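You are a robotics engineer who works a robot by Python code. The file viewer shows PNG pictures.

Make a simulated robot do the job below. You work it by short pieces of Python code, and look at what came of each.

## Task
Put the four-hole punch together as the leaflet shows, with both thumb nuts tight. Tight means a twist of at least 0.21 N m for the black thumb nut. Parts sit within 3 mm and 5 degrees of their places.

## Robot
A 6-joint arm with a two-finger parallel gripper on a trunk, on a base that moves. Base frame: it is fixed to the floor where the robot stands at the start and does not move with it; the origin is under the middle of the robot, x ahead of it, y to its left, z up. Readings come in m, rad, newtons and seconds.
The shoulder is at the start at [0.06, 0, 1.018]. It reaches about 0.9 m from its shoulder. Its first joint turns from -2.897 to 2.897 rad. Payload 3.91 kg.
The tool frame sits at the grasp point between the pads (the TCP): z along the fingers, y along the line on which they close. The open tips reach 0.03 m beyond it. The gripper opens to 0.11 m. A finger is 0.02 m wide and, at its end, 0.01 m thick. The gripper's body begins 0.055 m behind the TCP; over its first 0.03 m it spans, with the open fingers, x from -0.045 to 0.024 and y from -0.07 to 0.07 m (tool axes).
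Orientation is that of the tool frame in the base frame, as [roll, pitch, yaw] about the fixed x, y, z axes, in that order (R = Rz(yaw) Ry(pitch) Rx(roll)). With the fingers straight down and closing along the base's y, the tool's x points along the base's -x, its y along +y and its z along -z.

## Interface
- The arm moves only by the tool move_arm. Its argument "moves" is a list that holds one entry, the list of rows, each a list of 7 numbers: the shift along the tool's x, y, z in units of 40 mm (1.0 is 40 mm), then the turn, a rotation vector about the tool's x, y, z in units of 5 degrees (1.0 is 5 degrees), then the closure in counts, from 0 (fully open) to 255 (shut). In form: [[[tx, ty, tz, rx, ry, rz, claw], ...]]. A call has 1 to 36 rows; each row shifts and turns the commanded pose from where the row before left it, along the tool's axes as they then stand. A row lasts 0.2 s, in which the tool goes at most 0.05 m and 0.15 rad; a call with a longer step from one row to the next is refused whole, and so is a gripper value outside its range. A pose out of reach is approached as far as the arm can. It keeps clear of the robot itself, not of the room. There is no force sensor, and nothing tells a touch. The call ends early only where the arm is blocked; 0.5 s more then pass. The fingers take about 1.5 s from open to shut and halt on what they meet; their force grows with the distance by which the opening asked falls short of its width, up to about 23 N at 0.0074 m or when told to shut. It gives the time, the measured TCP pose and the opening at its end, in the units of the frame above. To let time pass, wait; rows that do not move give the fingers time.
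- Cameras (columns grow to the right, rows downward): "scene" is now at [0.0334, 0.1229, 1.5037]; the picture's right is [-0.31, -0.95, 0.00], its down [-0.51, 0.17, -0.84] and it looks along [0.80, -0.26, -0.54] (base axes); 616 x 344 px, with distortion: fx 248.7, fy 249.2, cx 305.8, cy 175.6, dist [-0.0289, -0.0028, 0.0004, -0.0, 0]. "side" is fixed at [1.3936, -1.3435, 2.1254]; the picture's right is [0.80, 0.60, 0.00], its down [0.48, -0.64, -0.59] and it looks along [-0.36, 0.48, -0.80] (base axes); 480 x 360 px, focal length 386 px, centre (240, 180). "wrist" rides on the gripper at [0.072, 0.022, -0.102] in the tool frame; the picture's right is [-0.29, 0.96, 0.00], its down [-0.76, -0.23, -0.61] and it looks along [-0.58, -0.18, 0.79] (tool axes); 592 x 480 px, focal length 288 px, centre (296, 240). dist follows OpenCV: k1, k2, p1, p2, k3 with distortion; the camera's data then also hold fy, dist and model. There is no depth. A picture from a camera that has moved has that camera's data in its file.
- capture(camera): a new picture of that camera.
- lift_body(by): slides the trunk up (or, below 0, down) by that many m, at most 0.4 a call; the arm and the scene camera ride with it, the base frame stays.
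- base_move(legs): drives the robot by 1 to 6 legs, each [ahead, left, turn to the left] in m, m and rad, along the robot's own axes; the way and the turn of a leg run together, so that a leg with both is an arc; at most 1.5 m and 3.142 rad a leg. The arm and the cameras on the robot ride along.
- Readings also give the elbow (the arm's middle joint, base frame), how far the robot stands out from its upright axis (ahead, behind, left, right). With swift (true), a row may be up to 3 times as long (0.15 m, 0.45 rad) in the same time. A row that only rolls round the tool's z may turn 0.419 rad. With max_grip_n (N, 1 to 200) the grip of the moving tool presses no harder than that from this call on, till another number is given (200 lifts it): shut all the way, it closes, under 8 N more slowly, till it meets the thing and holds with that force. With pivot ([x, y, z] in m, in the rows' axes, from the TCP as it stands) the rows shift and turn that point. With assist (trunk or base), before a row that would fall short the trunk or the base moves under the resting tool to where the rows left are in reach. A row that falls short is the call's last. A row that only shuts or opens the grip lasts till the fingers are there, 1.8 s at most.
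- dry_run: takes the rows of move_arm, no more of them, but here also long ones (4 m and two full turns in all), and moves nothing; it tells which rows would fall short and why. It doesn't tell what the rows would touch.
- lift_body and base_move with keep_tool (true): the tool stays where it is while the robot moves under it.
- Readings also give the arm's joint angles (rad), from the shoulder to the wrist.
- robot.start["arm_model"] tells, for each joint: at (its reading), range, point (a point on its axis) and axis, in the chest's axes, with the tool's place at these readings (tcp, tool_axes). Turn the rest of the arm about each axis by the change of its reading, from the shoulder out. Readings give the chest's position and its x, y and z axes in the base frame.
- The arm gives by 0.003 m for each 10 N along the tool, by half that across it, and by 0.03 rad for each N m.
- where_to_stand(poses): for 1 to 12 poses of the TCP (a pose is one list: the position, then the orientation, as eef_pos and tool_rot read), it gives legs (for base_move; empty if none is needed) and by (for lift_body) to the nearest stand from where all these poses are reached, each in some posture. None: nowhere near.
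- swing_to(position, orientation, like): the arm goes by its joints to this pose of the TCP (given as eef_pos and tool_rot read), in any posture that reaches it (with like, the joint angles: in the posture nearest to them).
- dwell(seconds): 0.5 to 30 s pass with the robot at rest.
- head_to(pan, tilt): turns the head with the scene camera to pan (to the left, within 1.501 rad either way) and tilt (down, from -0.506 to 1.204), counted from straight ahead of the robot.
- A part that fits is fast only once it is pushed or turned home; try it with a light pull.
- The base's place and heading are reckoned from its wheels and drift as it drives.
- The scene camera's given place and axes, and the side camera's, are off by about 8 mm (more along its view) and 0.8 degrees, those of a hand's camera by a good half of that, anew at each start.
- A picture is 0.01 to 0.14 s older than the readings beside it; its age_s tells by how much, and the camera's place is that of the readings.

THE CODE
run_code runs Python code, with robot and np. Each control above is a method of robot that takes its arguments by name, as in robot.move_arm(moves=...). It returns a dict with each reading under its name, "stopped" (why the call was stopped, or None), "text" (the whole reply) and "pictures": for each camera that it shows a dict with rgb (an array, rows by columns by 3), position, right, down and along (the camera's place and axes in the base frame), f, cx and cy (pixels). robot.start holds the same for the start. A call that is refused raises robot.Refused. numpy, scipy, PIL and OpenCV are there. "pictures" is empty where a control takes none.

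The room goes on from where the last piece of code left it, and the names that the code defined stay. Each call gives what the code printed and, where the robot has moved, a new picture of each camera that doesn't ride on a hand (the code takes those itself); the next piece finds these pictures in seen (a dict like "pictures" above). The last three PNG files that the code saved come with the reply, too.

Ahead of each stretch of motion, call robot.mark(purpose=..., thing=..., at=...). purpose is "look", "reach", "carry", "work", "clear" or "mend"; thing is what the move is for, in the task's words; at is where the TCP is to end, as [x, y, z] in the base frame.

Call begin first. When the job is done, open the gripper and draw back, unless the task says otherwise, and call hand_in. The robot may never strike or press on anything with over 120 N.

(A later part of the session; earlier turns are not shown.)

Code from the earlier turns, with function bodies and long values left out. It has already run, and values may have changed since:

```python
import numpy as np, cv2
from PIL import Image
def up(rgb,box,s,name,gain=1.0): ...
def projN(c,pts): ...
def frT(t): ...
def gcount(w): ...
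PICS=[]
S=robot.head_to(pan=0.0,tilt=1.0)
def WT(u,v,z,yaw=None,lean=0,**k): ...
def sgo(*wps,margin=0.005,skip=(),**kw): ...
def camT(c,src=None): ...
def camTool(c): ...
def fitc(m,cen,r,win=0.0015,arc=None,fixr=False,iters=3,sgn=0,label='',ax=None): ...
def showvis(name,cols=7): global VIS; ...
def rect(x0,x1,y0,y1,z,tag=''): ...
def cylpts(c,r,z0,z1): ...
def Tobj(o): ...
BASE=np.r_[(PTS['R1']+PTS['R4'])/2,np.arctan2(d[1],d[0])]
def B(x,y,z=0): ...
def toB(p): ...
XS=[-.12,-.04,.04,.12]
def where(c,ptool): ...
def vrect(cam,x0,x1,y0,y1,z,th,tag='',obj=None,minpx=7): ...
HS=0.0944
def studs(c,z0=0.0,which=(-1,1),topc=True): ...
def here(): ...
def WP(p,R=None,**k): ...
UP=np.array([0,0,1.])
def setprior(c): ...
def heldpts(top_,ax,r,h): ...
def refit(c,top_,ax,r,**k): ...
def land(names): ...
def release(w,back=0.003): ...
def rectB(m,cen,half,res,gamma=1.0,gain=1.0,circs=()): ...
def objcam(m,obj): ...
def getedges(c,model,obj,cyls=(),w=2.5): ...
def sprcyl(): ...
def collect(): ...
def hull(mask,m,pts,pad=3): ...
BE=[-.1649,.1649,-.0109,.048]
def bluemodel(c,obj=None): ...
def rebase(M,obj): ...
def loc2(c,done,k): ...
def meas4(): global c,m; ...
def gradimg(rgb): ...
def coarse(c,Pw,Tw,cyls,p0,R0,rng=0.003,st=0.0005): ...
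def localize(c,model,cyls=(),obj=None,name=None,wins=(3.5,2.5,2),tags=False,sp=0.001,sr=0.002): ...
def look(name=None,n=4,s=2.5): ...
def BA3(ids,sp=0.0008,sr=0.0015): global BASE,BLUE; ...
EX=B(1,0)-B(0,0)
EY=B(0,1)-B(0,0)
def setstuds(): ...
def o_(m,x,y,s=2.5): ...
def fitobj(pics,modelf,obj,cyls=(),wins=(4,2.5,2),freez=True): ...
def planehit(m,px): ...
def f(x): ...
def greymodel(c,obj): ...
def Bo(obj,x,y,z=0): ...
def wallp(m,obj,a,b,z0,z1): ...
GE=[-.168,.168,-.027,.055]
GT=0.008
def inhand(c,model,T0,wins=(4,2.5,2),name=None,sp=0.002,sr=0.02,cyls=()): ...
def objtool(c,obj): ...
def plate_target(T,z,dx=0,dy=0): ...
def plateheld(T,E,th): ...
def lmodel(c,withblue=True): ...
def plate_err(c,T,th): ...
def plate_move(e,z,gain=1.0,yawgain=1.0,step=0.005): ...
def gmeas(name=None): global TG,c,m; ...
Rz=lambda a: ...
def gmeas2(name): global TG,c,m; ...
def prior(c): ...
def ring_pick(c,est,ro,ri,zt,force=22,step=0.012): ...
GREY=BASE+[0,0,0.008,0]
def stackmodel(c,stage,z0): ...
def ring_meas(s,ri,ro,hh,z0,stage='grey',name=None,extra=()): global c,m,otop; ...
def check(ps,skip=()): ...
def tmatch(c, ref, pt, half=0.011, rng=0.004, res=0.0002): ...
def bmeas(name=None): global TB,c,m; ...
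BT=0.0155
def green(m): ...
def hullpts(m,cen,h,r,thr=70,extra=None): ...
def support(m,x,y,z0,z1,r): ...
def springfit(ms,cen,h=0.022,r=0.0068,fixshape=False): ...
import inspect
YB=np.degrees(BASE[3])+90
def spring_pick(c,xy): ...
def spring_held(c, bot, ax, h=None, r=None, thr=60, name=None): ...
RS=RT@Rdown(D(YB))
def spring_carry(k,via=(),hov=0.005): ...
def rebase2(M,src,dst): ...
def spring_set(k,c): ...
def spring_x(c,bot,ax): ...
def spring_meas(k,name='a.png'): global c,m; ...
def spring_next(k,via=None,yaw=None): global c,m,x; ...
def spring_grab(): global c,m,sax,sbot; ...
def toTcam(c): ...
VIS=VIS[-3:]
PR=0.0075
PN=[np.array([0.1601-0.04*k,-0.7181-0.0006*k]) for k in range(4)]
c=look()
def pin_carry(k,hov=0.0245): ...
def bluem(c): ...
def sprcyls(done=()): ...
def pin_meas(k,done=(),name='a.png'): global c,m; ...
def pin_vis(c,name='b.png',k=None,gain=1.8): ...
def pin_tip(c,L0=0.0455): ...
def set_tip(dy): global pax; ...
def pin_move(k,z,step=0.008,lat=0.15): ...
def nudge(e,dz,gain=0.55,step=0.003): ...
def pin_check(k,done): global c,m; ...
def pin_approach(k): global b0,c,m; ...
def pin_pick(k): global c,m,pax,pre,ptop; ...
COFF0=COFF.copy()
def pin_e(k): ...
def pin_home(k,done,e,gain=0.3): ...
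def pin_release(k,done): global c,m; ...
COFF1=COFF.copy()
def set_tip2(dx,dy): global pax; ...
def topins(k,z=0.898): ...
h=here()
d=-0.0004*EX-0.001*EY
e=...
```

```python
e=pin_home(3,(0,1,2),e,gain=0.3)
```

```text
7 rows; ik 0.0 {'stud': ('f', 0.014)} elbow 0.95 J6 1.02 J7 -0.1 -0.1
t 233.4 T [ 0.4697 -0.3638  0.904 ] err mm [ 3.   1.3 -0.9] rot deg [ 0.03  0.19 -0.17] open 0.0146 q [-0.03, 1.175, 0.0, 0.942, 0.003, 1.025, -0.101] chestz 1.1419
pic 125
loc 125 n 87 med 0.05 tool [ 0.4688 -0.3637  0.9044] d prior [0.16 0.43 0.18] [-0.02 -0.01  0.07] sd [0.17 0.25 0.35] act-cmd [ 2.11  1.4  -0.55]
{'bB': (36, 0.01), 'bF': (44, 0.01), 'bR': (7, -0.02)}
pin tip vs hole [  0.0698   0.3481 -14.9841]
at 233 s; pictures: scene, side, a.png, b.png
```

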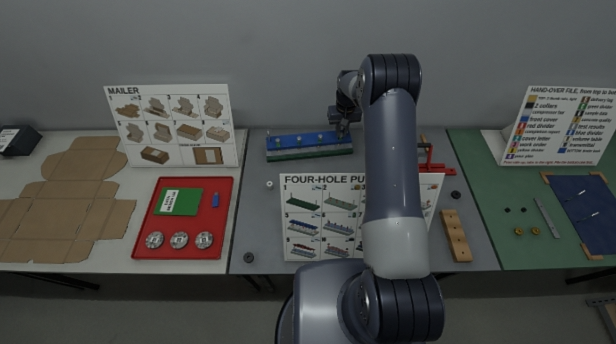

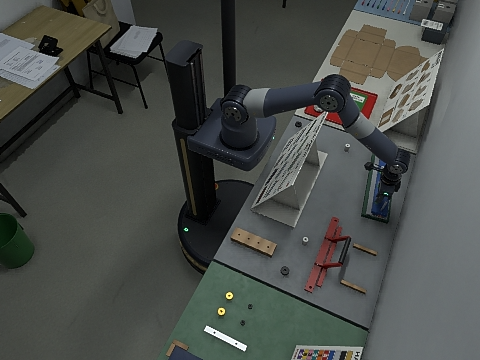

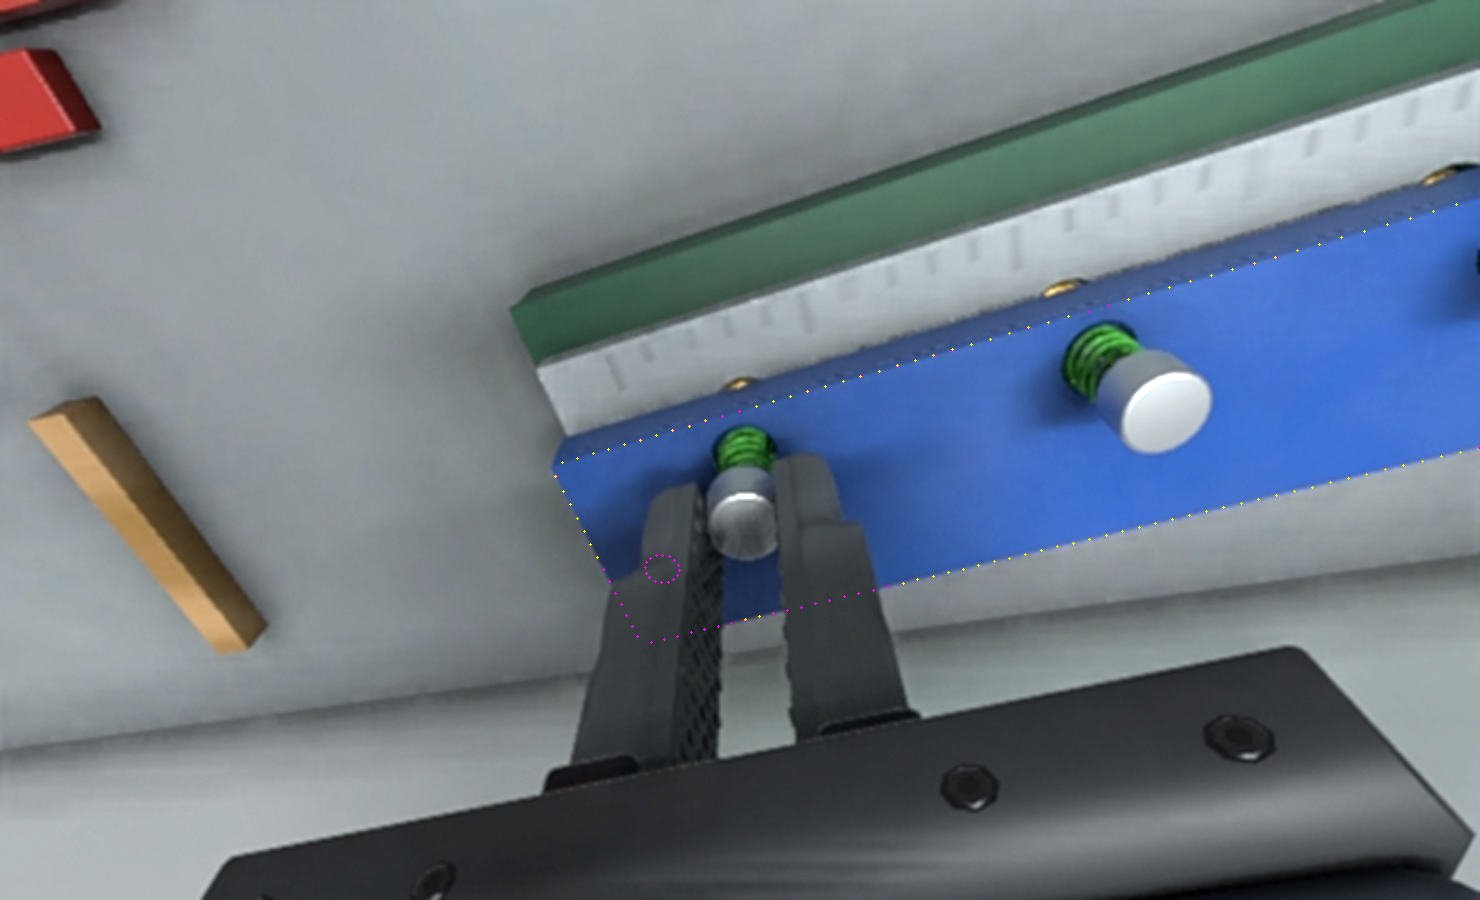

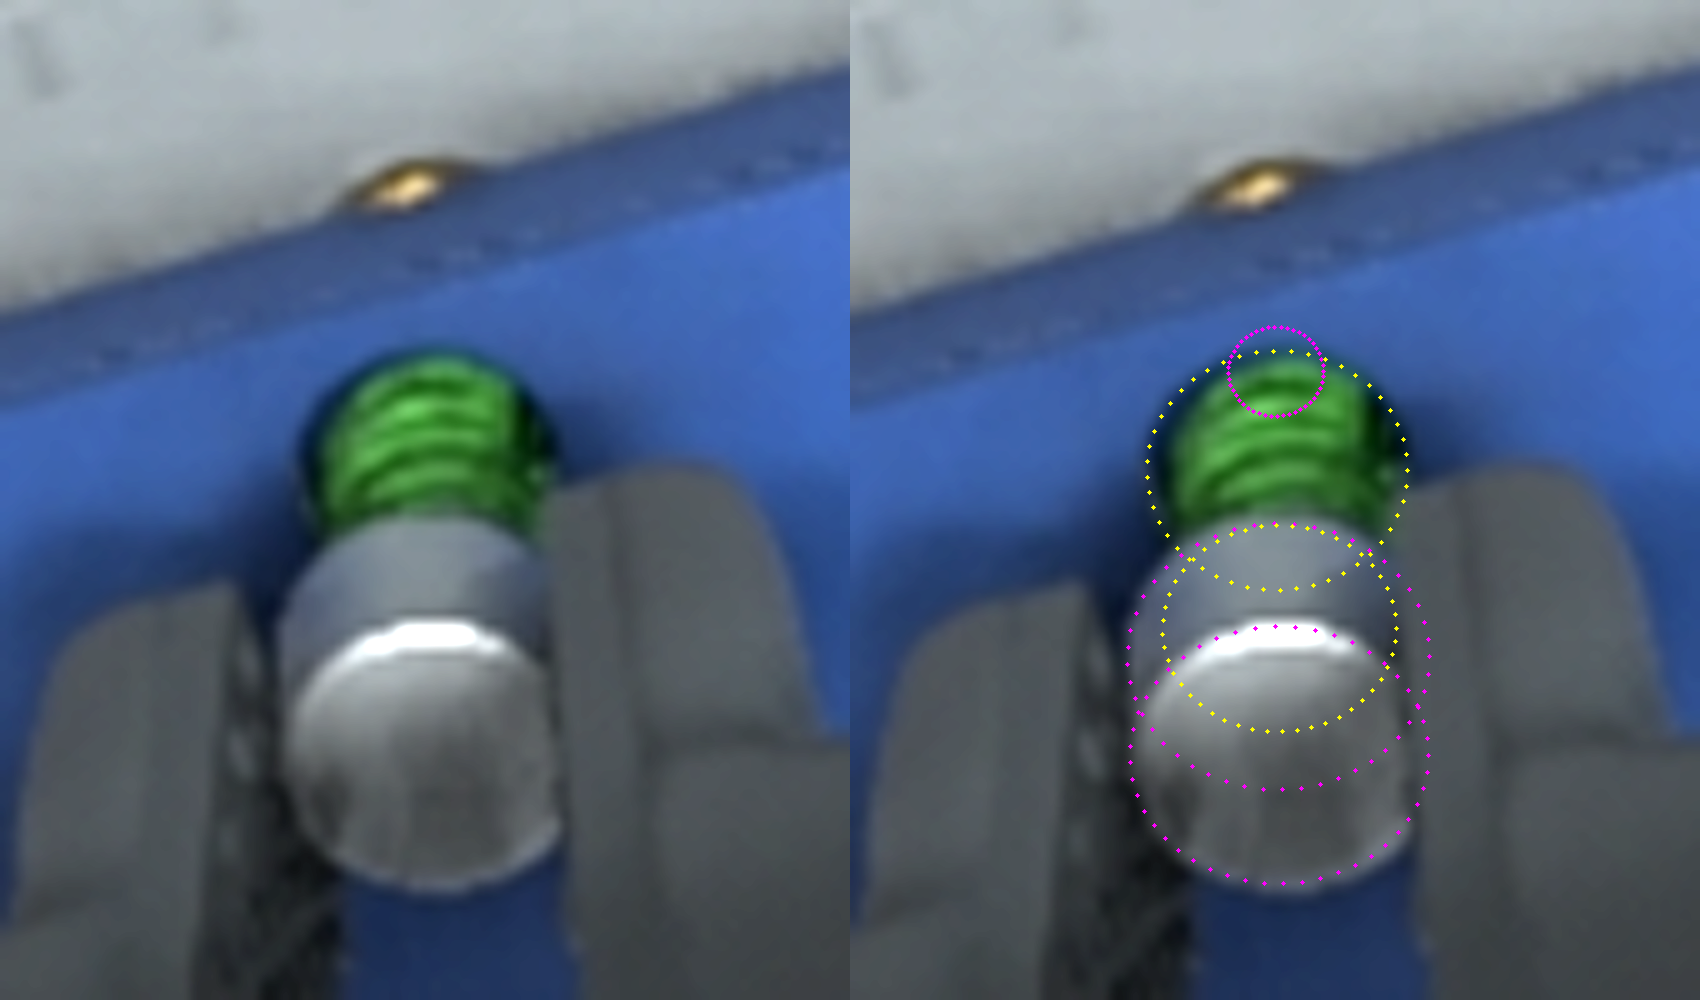

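```python
pin_release(3,(2,3))
COFF=COFF0.copy();h=here();W1=np.array([0.2775,-0.104,0.8326])
robot.mark(purpose='reach',thing='white sleeve',at=list(frT(W1+[0,0,0.013])))
sgo(WT(h[0],h[1],h[2]+0.026,r=0.012,step=0.025),WT(0.39,-0.27,0.93,YB,g=gcount(0.036),r=0.04),WT(W1[0]+0.02,W1[1]-0.015,0.905,YB,r=0.025),WT(*(W1-COFF)[:2],0.880,YB))
c=look('a.png');m=setprior(c)
print(fitc(m,W1,0.0101,win=.003,label='o'),fitc(m,W1,0.0045,win=.002,label='i'));showvis('b.png')
def baseview(c):
    m=camT(c);M=vrect(m,-.17,.17,-.04,.065,0,.018)
    return [x for x in M if x[2] in('F','Fb') or x[2].endswith('b')]
for i in (109,110,111,117):
    c_=dict(PICS[i]);r0=c_['ref'];localize(c_,baseview(c_)+studs(c_,0.036),sprcyls((0,1,2,3)),tags=True);d=r0[0]-c_['ref'][0];print('  blue-based minus base-based tool pos, base axes',np.round([d@EX*1e3,d@EY*1e3,d[2]*1e3],2))
```

```text
pic 126
loc 126 n 91 med 0.06 tool [ 0.4683 -0.3637  0.9037] d prior [-0.06  0.32 -0.13] [-0.02 -0.    0.02] sd [0.17 0.25 0.33] act-cmd [ 1.61  1.36 -1.23]
2 [-0.0435 -0.6235 31.5   ] 0.007681215465369915
3 [-0.0195  0.3871 31.5   ] 0.00784332224500503
10 rows; ik 0.0 {'stud': ('f', 0.012)} elbow 0.96 J6 0.71 J7 -0.1 0.47
t 236.8 T [ 0.2787 -0.1046  0.8774] err mm [ 1.8  0.8 -2.6] rot deg [-0.04  0.23  0.  ] open 0.0357 q [-0.599, 1.026, 0.0, 1.403, 0.003, 0.714, 0.468] chestz 1.1422
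pic 127
(array([ 0.2767, -0.1039,  0.8326]), np.float64(0.010097581731620956), array([298.6789, 189.0419]), 0.06805944807872719) (array([ 0.2767, -0.1039,  0.8326]), np.float64(0.004458113602458793), array([298.7195, 189.1489]), 0.06564440425025828)
loc 109 n 66 med 0.15 tool [ 0.4454 -0.2056  0.9471] d prior [-1.09  0.1   0.23] [-0.08  0.01  0.17] sd [0.15 0.32 0.19] act-cmd [ 2.31  1.44 -0.76]
{'S-1a': (9, -0.07), 'S-1b': (9, 0.12), 'S1a': (8, -0.03), 'S1b': (9, 0.28), 'St-1': (16, 0.05), 'St1': (15, -0.15)}
  blue-based minus base-based tool pos, base axes [-0.82 -0.16 -1.4 ]
loc 110 n 66 med 0.15 tool [ 0.4452 -0.206   0.9195] d prior [ 1.05 -0.05 -0.1 ] [-0.01  0.    0.05] sd [0.12 0.31 0.16] act-cmd [ 2.11  1.05 -1.6 ]
{'S-1a': (9, 0.04), 'S-1b': (9, 0.1), 'S1a': (7, 0.12), 'S1b': (9, 0.09), 'St-1': (16, -0.04), 'St1': (16, 0.13)}
  blue-based minus base-based tool pos, base axes [-0.55 -0.45 -0.62]
loc 111 n 59 med 0.12 tool [ 0.4448 -0.2066  0.9056] d prior [ 0.45 -0.14  0.18] [-0.01  0.    0.05] sd [0.12 0.31 0.17] act-cmd [ 1.75  0.28 -0.21]
{'S-1a': (9, 0.06), 'S-1b': (9, 0.16), 'S1a': (7, 0.12), 'S1b': (9, 0.15), 'St-1': (16, -0.02), 'St1': (9, -0.16)}
  blue-based minus base-based tool pos, base axes [-0.59 -0.37 -0.73]
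loc 117 n 34 med 0.18 tool [ 0.4579 -0.2842  0.9221] d prior [0.76 0.45 0.63] [-0.01 -0.01  0.02] sd [0.61 0.61 0.58] act-cmd [1.9  1.8  0.07]
{'S1a': (9, 0.15), 'S1b': (9, 0.3), 'St1': (16, 0.06)}
  blue-based minus base-based tool pos, base axes [-0.11 -0.09 -0.94]
at 237 s; pictures: scene, side, c.png, a.png, b.png
```

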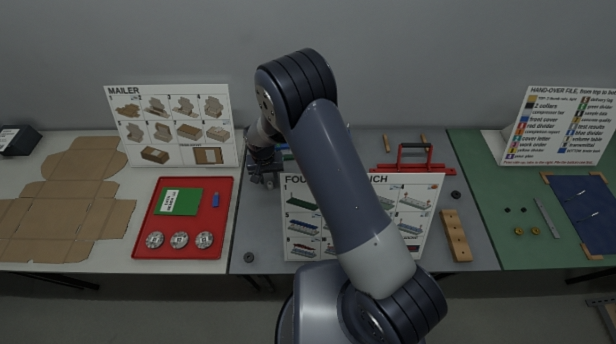

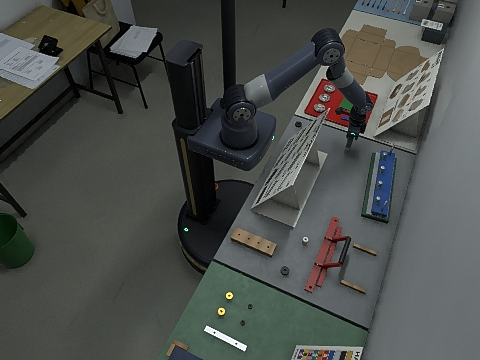

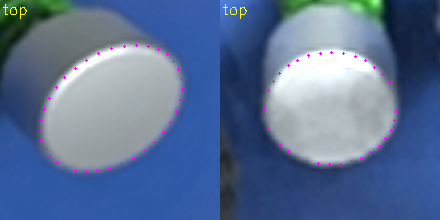

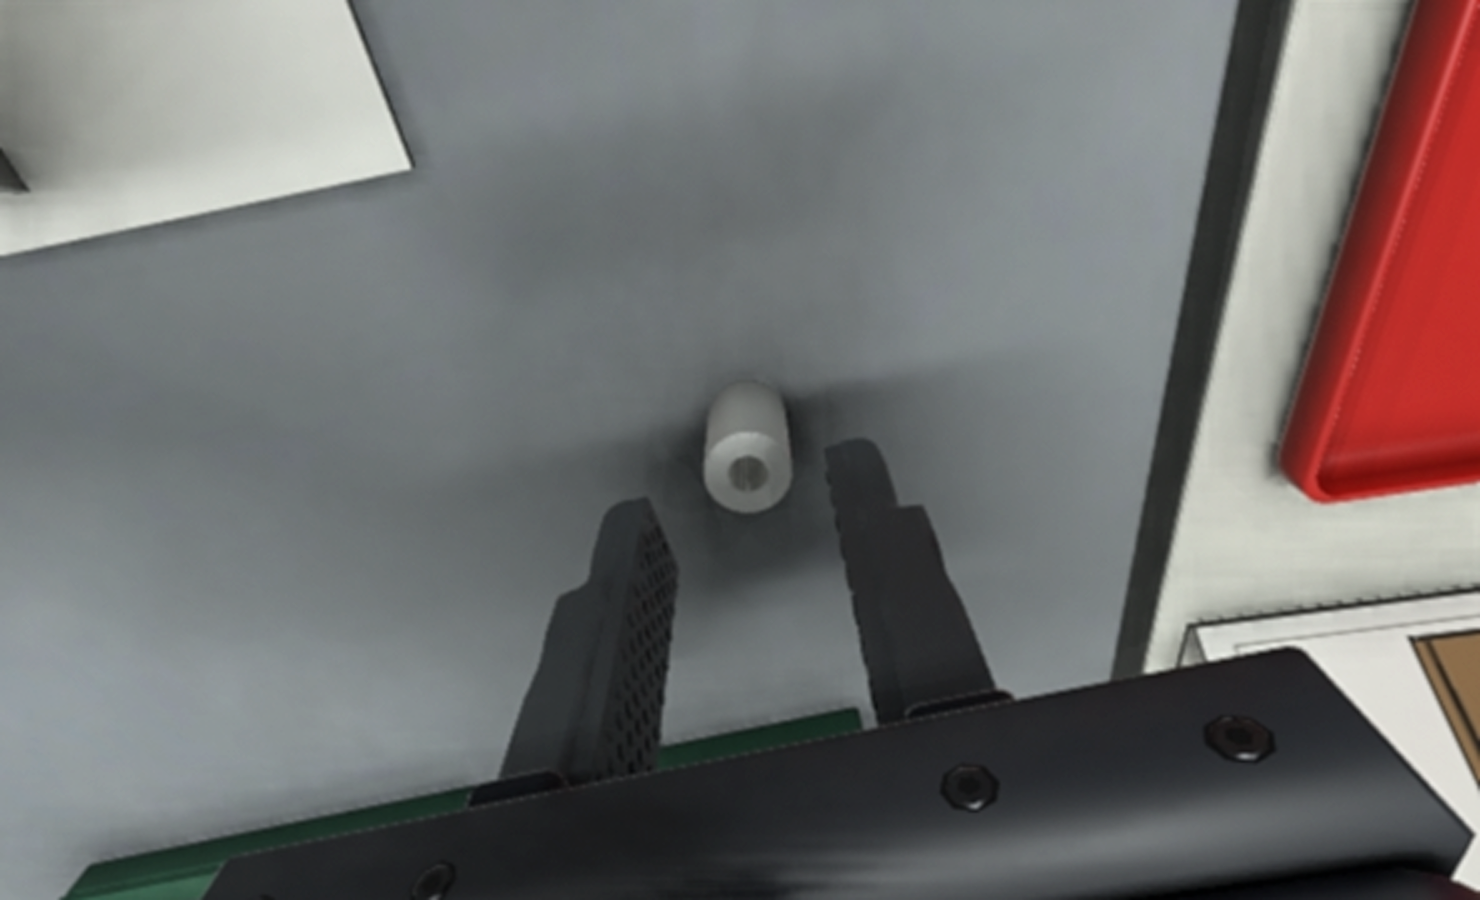

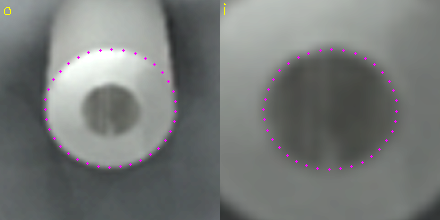

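```python
BLUE=np.r_[B(0.0006,0.00035,0.032),BASE[3]];Ro,to=Tobj(BLUE)
WH=0.032
otop,oax=ring_pick(c,W1,0.0101,0.0045,0.011,force=18);showvis('b.png')
c=PICS[-1];up(c['rgb'],(240,140,370,260),6,'a.png',1.6)
```

```text
part at [ 0.2767 -0.1039  0.8326]
4 rows; ik 0.0 {'leaf': ('fore', 0.041)} elbow 1.4 J6 0.65 J7 0.47 0.47
t 238.0 T [ 0.2772 -0.1033  0.8448] err mm [ 1.6  1.6 -1.8] rot deg [-0.04  0.23  0.  ] open 0.0357 q [-0.602, 1.1, 0.0, 1.384, 0.003, 0.66, 0.469] chestz 1.1422
t 239.0 T [ 0.2778 -0.103   0.8452] err mm [ 2.2  1.9 -1.4] rot deg [-0.16 -0.17  0.  ] open 0.019 q [-0.604, 1.1, 0.0, 1.384, -0.005, 0.658, 0.48] chestz 1.1422
pic 128
in hand [0.0003 0.0001 0.0131] [-0.0032 -0.0035 -1.    ] shift [0.285  0.7992 0.    ]
at 239 s; pictures: scene, side, b.png, a.png
```

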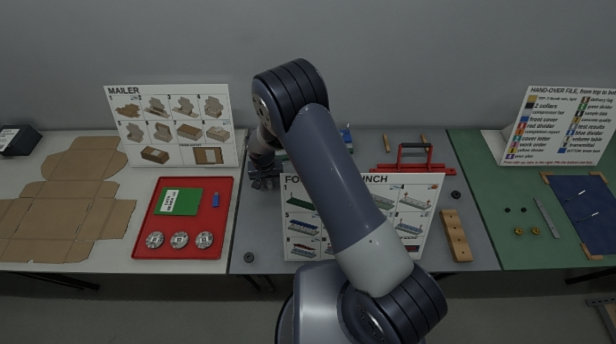

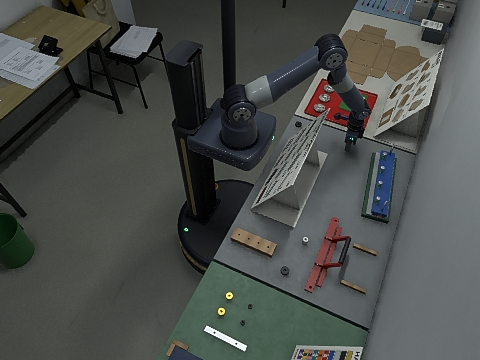

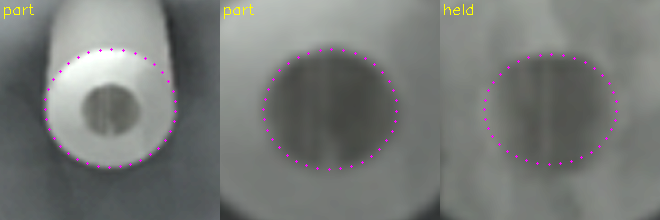

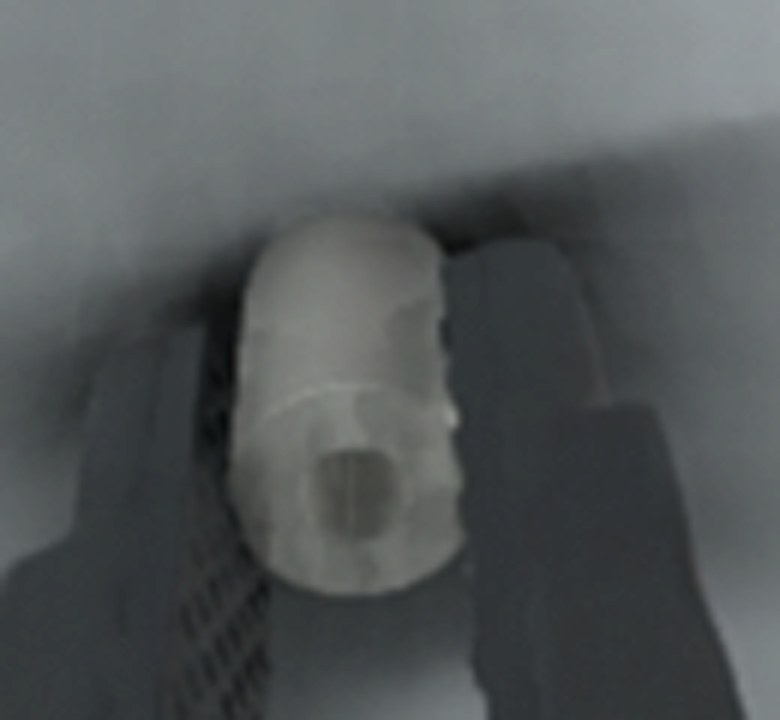

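```python
def pincyls():return [cylpts(Bo(BLUE,XS[k],0)[:2],0.0095,BLUE[2]-0.002,BLUE[2]+0.034) for k in range(4)]
def topmodel(c,z0=0.036,which=(-1,1)):return rebase([x for x in bluem(c) if x[2]!='bH'],BLUE)+studs(c,z0,which)
def sleeve_meas(s,extra=(),name='a.png',z0=0.036):
    global c,m,otop
    c=look();c['held']=heldpts(otop,oax,0.0107,WH);c['ref']=prior(c)
    m=localize(c,topmodel(c,z0),pincyls()+list(extra),name=name,tags=True)
    t2=refit(c,otop,oax,0.0045);print('in hand now',t2,'was',otop)
    e=toB(where(c,otop-oax*WH))-[s*.15,.025,HS];print('bore vs stud tip',e*1e3,'top',(toB(where(c,otop))-[s*.15,.025,HS])*1e3);return e
def sleeve_vis(c,name='b.png'):
    mt=camTool(c);x0,y0,x1,y1=255,135,345,255;s=8
    im=np.clip(cv2.resize(np.ascontiguousarray(c['rgb'][y0:y1,x0:x1]),None,fx=s,fy=s,interpolation=cv2.INTER_CUBIC)*1.6,0,255).astype(np.uint8);im2=im.copy()
    a=np.arange(48)*np.pi/24;e1=np.cross([0,1,0],-oax);e1/=np.linalg.norm(e1);e2=np.cross(-oax,e1)
    for d,r in((0,.0045),(0,.0101),(WH,.0101)):
        for x,y in zip(*projN(mt,otop-oax*d+r*(np.cos(a)[:,None]*e1+np.sin(a)[:,None]*e2))):cv2.circle(im2,(int((x-x0+.5)*s),int((y-y0+.5)*s)),1,(255,0,255),-1)
    Image.fromarray(np.hstack([im,im2])).save(name)
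otop[1]=0;oax=np.array([-0.001,-0.002,-1.]);oax/=np.linalg.norm(oax)
COFF=COFF1.copy()
tgt=B(-.15,.025,HS+0.005)-RS@(otop-oax*WH)-COFF;h=here()
robot.mark(purpose='carry',thing='white sleeve',at=list(frT(tgt-[0,0,0.067])))
sgo(WT(h[0],h[1],0.89,r=0.02,step=0.03),WT(0.38,-0.10,0.975,YB,r=0.04),WT(tgt[0],tgt[1],0.978,YB,r=0.008),WP(tgt,step=0.01))
e=sleeve_meas(-1);sleeve_vis(c)
```

```text
8 rows; ik 0.0 {'leaf': ('fore', 0.048), 'stud': ('f', 0.023)} elbow 0.61 J6 0.67 J7 0.33 0.47
t 241.0 T [ 0.4564 -0.0932  0.9635] err mm [ 1.4  1.4 -2.6] rot deg [-0.3  -0.1  -0.06] open 0.019 q [-0.459, 1.248, 0.0, 0.586, -0.002, 1.309, 0.33] chestz 1.1422
pic 129
loc 129 n 92 med 0.07 tool [ 0.456  -0.0932  0.9636] d prior [-0.73  0.14 -0.46] [-0.01  0.02  0.02] sd [0.48 0.21 0.9 ] act-cmd [ 0.98  1.41 -2.55]
{'S-1a': (9, -0.25), 'S-1b': (9, -0.13), 'bB': (74, -0.01)}
in hand now [-0.0001 -0.0001  0.0131] was [0.0003 0.     0.0131]
bore vs stud tip [ 0.4322 -0.52    3.9522] top [ 0.3536 -0.4386 35.952 ]
at 241 s; pictures: scene, side, a.png, b.png
```

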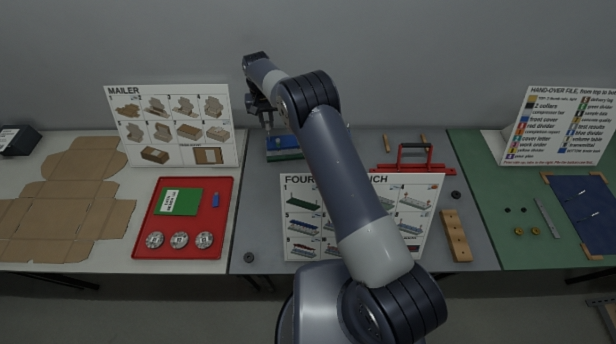

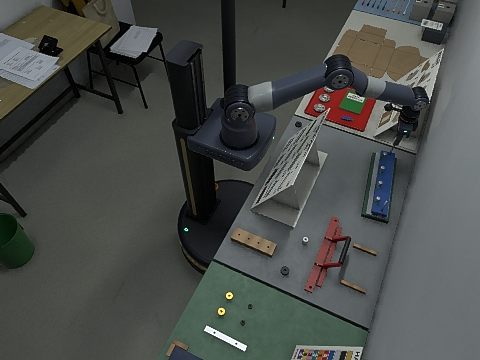

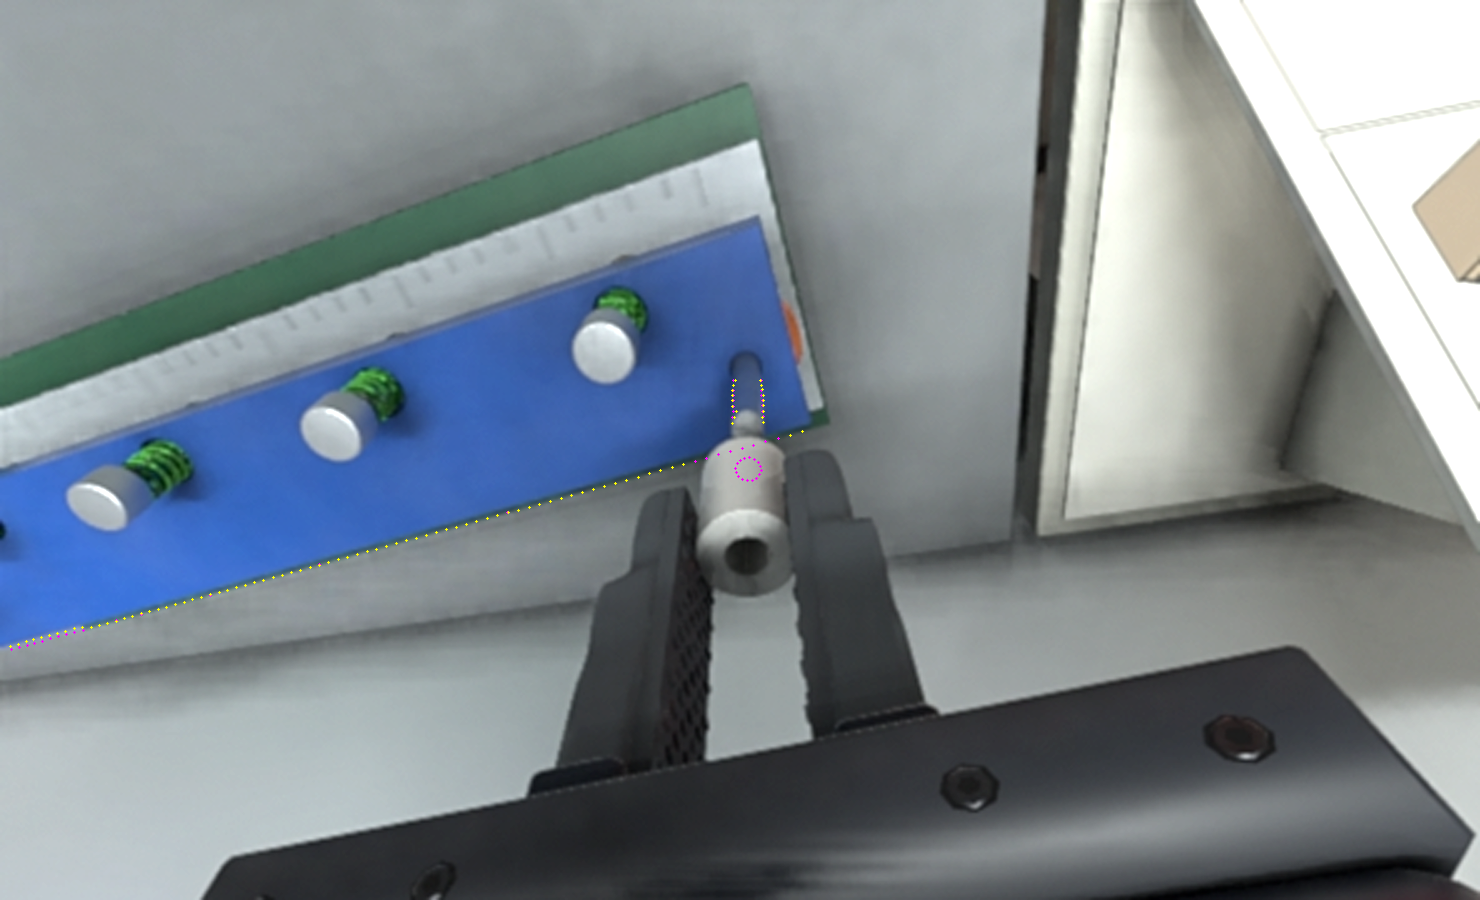

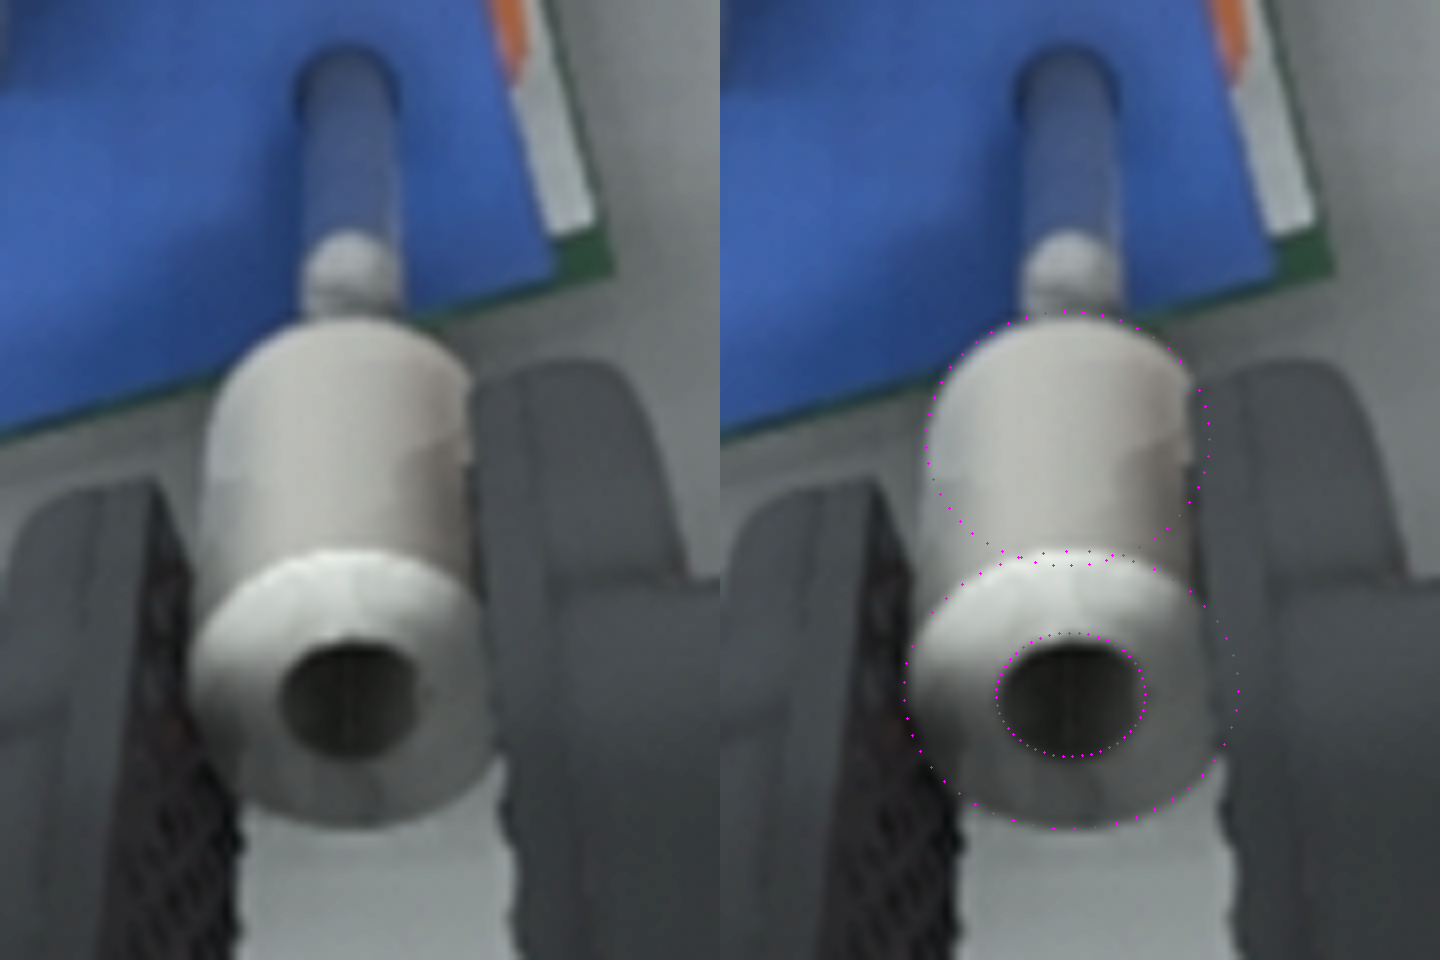

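```python
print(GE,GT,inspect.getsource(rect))
def silrect(cam,x0,x1,y0,y1,z,th,tag,obj,sides='FBLR'):
    Ro_,to_=Tobj(obj);cb=Ro_.T@(cam['position']-to_);M=[]
    for p,t,g in rect(x0,x1,y0,y1,z,tag):
        if g[len(tag):] not in sides:continue
        nout=np.array([t[1],-t[0],0])
        M.append((p-[0,0,th],t,g+'b') if (cb-p)@nout>0 else (p,t,g))
    return M
def topmodel(c,z0=0.036,which=(-1,1),bh=True):
    m=camT(c)
    M=rebase(silrect(m,*BE,0,BT,'b',BLUE)+[x for x in bluem(c) if x[2]=='bF' or (bh and x[2]=='bH')],BLUE)
    M+=rebase(silrect(m,*GE,0,GT,'g',GREY,'F'),GREY)+silrect(m,-.17,.17,-.04,.065,0,.018,'',BASE,'F')
    return M+studs(c,z0,which)
for i in (109,110,111,117,129):
    c_=dict(PICS[i]);localize(c_,topmodel(c_),pincyls(),tags=True,name='a.png')
print((toB(where(c_,otop-oax*WH))-[-.15,.025,HS])*1e3)
```

```text
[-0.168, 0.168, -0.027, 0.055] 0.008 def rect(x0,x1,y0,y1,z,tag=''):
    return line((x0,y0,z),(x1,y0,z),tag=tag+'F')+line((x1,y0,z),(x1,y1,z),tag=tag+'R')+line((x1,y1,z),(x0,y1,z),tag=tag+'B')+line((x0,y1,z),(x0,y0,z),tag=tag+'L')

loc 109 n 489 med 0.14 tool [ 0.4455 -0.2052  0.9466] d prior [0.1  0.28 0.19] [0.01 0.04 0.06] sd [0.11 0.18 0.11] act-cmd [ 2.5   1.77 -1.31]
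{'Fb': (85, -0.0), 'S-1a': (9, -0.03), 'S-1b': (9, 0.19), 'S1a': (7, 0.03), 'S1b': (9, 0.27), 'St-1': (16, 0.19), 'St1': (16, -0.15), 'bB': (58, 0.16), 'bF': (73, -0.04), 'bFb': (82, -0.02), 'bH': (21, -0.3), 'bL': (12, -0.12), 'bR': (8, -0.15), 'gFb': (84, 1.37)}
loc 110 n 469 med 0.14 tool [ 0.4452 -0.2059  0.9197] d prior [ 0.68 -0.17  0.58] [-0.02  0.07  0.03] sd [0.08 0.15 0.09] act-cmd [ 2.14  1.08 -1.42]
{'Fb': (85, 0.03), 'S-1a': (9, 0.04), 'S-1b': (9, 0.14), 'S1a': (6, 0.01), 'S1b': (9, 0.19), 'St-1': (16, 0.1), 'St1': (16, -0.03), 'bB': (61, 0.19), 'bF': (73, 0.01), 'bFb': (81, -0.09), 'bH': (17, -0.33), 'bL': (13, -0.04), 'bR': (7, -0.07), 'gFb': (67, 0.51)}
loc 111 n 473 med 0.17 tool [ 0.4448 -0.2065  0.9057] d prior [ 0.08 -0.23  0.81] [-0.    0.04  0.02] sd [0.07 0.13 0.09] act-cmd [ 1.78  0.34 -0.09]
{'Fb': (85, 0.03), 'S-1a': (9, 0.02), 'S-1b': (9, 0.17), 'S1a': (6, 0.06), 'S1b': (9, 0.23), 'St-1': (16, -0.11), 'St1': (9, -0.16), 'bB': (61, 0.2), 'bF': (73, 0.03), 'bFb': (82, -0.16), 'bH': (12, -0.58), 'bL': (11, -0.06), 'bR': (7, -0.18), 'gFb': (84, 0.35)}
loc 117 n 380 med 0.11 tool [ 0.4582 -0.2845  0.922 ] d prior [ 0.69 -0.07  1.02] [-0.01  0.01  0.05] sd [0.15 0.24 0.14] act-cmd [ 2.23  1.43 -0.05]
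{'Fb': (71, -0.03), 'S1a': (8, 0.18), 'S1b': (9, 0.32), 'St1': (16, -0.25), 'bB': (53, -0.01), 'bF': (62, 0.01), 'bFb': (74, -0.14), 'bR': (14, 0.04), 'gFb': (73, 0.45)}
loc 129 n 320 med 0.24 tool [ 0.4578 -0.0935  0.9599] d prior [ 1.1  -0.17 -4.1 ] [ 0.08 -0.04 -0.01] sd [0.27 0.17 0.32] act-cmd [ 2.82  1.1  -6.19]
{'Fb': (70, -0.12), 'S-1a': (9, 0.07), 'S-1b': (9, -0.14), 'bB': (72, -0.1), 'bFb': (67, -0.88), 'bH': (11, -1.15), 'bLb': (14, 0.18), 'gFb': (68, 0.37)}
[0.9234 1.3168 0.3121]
at 241 s; pictures: a.png
```

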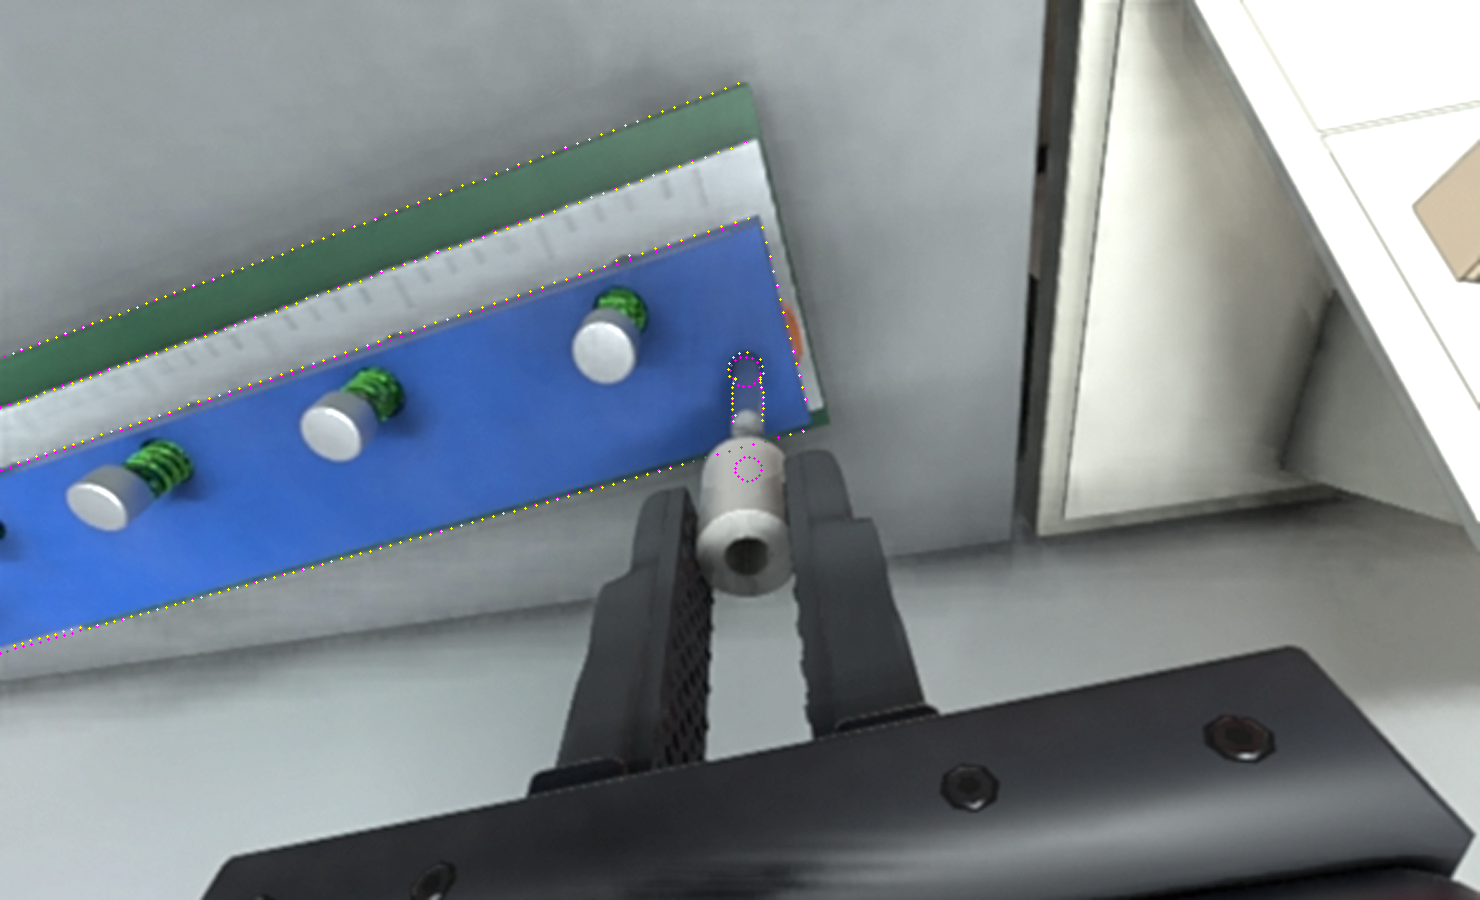

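```python
def topmodel(c,z0=0.036,which=(-1,1),bh=True):
    m=camT(c);cb=toB(m['position'])
    M=rebase(silrect(m,*BE,0,BT,'b',BLUE,'FLR')+[x for x in bluem(c) if x[2]=='bF' or (bh and x[2]=='bH')],BLUE)
    M+=silrect(m,-.17,.17,-.04,.065,0,.018,'',BASE,'F')
    sb=(0.0484-cb[1])/(cb[2]-0.032);sg=(0.065-cb[1])/cb[2]
    M+=rebase(silrect(m,*BE,0,BT,'b',BLUE,'B'),BLUE) if sb>sg else silrect(m,-.17,.17,-.04,.065,0,.018,'',BASE,'B')
    return M+studs(c,z0,which)
for i in (109,110,111,117,129):
    c_=dict(PICS[i]);localize(c_,topmodel(c_),pincyls(),tags=True,name='a.png')
print((toB(where(c_,otop-oax*WH))-[-.15,.025,HS])*1e3)
m_=camT(c_)
for j in range(3):
    r_=fitc(m_,Bo(BLUE,XS[j],0,0.0315),PR,win=.0015,label='top');print(j,(Ro.T@(r_[0]-to)-[XS[j],0,0])*1e3,r_[1])
VIS.clear()
```

```text
loc 109 n 405 med 0.1 tool [ 0.4455 -0.2052  0.9466] d prior [0.1  0.29 0.15] [0.01 0.02 0.06] sd [0.11 0.18 0.11] act-cmd [ 2.5   1.78 -1.34]
{'Fb': (85, 0.05), 'S-1a': (9, -0.05), 'S-1b': (9, 0.21), 'S1a': (7, 0.07), 'S1b': (9, 0.24), 'St-1': (16, 0.2), 'St1': (16, -0.05), 'bB': (58, 0.14), 'bF': (73, -0.02), 'bFb': (82, 0.01), 'bH': (21, -0.35), 'bL': (12, -0.11), 'bR': (8, -0.11)}
loc 110 n 402 med 0.12 tool [ 0.4452 -0.206   0.9197] d prior [ 0.68 -0.21  0.58] [-0.    0.05  0.04] sd [0.08 0.15 0.09] act-cmd [ 2.14  1.04 -1.42]
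{'Fb': (85, 0.08), 'S-1a': (9, 0.03), 'S-1b': (9, 0.15), 'S1a': (6, 0.06), 'S1b': (9, 0.14), 'St-1': (16, 0.1), 'St1': (16, -0.04), 'bB': (61, 0.16), 'bF': (73, 0.03), 'bFb': (81, -0.06), 'bH': (17, -0.34), 'bL': (13, -0.04), 'bR': (7, -0.05)}
loc 111 n 387 med 0.14 tool [ 0.4448 -0.2066  0.9058] d prior [ 0.08 -0.29  0.81] [0.02 0.03 0.04] sd [0.07 0.14 0.09] act-cmd [ 1.78  0.28 -0.08]
{'Fb': (85, 0.1), 'S-1a': (9, -0.0), 'S-1b': (9, 0.16), 'S1a': (6, 0.13), 'S1b': (9, 0.16), 'St-1': (16, -0.1), 'St1': (9, -0.15), 'bB': (61, 0.17), 'bF': (73, 0.04), 'bFb': (80, -0.12), 'bH': (12, -0.58), 'bL': (11, -0.06), 'bR': (7, -0.16)}
loc 117 n 307 med 0.08 tool [ 0.4583 -0.2847  0.9219] d prior [ 0.75 -0.2   0.93] [0.01 0.   0.07] sd [0.15 0.24 0.14] act-cmd [ 2.3   1.29 -0.13]
{'Fb': (71, 0.04), 'S1a': (8, 0.19), 'S1b': (9, 0.32), 'St1': (16, -0.23), 'bB': (53, 0.01), 'bF': (63, 0.05), 'bFb': (73, -0.11), 'bR': (14, 0.03)}
loc 129 n 259 med 0.07 tool [ 0.4579 -0.0933  0.9636] d prior [ 1.2  -0.02 -0.4 ] [ 0.02  0.02 -0.  ] sd [0.2  0.17 0.29] act-cmd [ 2.92  1.25 -2.49]
{'B': (76, -0.02), 'Fb': (71, -0.0), 'S-1a': (9, 0.15), 'S-1b': (9, -0.28), 'bFb': (68, -0.01), 'bH': (12, -0.84), 'bLb': (14, 0.27)}
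[0.8265 1.3797 4.0088]
0 [ 0.1413  0.2804 31.5   ] 0.007678203848329663
1 [ 0.0992 -0.6955 31.5   ] 0.007773300111142064
2 [-0.1004 -0.8254 31.5   ] 0.00781926934762026
at 241 s; pictures: a.png
```

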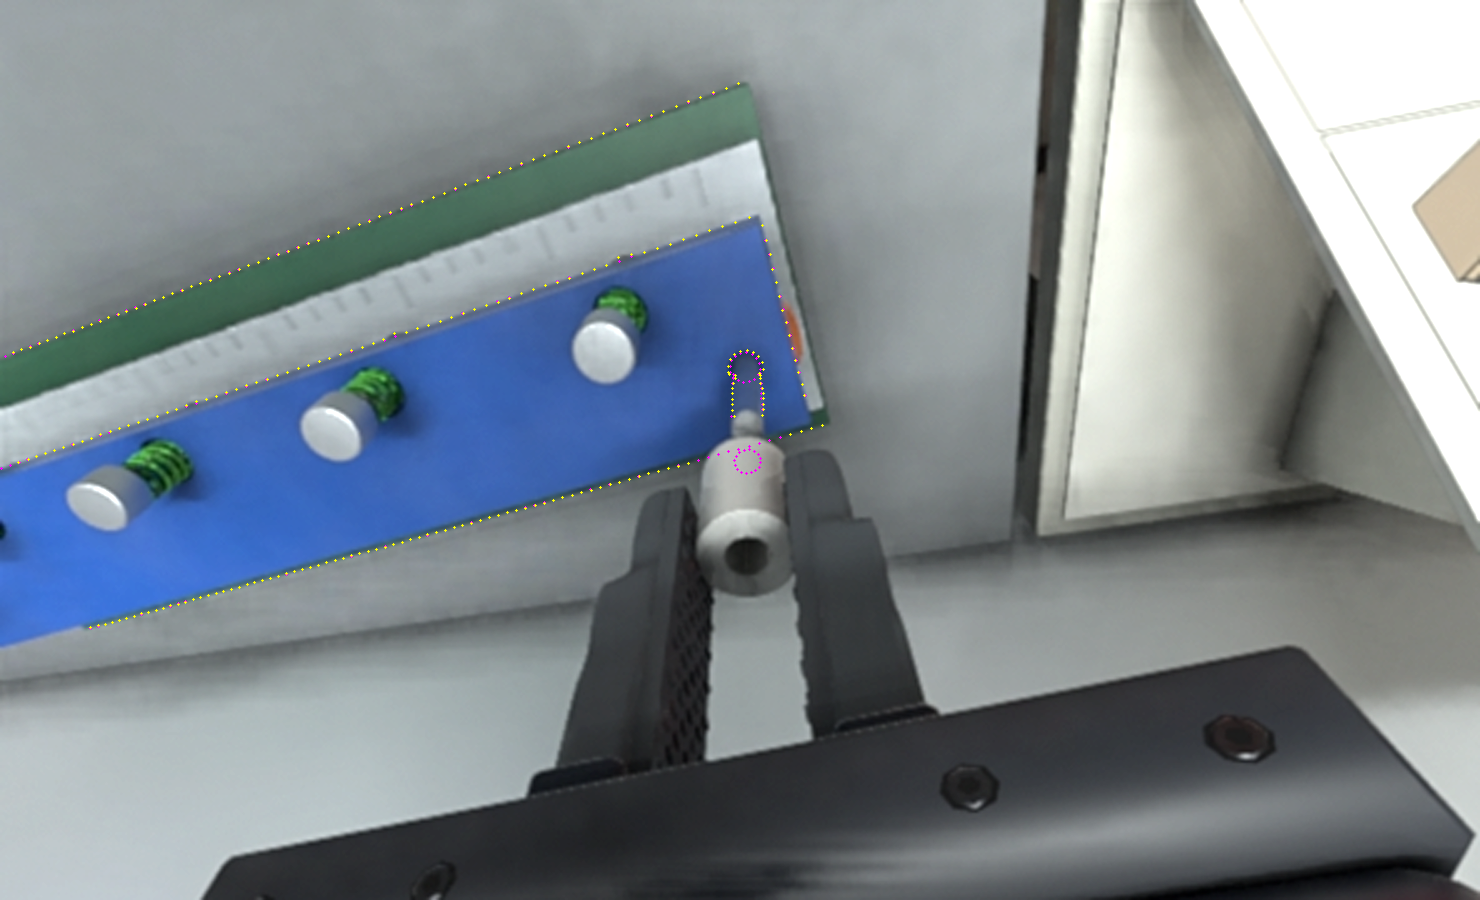

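```python
otop[0]=0.0001
sgo(WP(here()-0.0004*EX-0.001*EY-0.002*UP,step=0.003));e=sleeve_meas(-1)
```

```text
1 rows; ik 0.0 {'stud': ('f', 0.021)} elbow 0.62 J6 1.29 J7 0.33 0.33
t 241.6 T [ 0.4573 -0.0943  0.9623] err mm [ 3.4  0.  -1.8] rot deg [-0.3  -0.1  -0.06] open 0.019 q [-0.459, 1.246, 0.0, 0.595, -0.002, 1.302, 0.33] chestz 1.1422
pic 130
loc 130 n 259 med 0.07 tool [ 0.4567 -0.0934  0.9621] d prior [ 0.48  0.06 -0.57] [ 0.03  0.08 -0.01] sd [0.2  0.17 0.29] act-cmd [ 2.78  0.87 -2.01]
{'B': (76, -0.04), 'Fb': (71, -0.0), 'S-1a': (9, 0.11), 'S-1b': (9, -0.19), 'bFb': (68, -0.03), 'bH': (12, -0.7), 'bLb': (14, 0.29)}
in hand now [-0.0001 -0.0001  0.0131] was [0.0001 0.     0.0131]
bore vs stud tip [0.7759 0.4022 2.4935] top [ 0.7227  0.4653 34.4934]
at 242 s; pictures: scene, side, a.png
```

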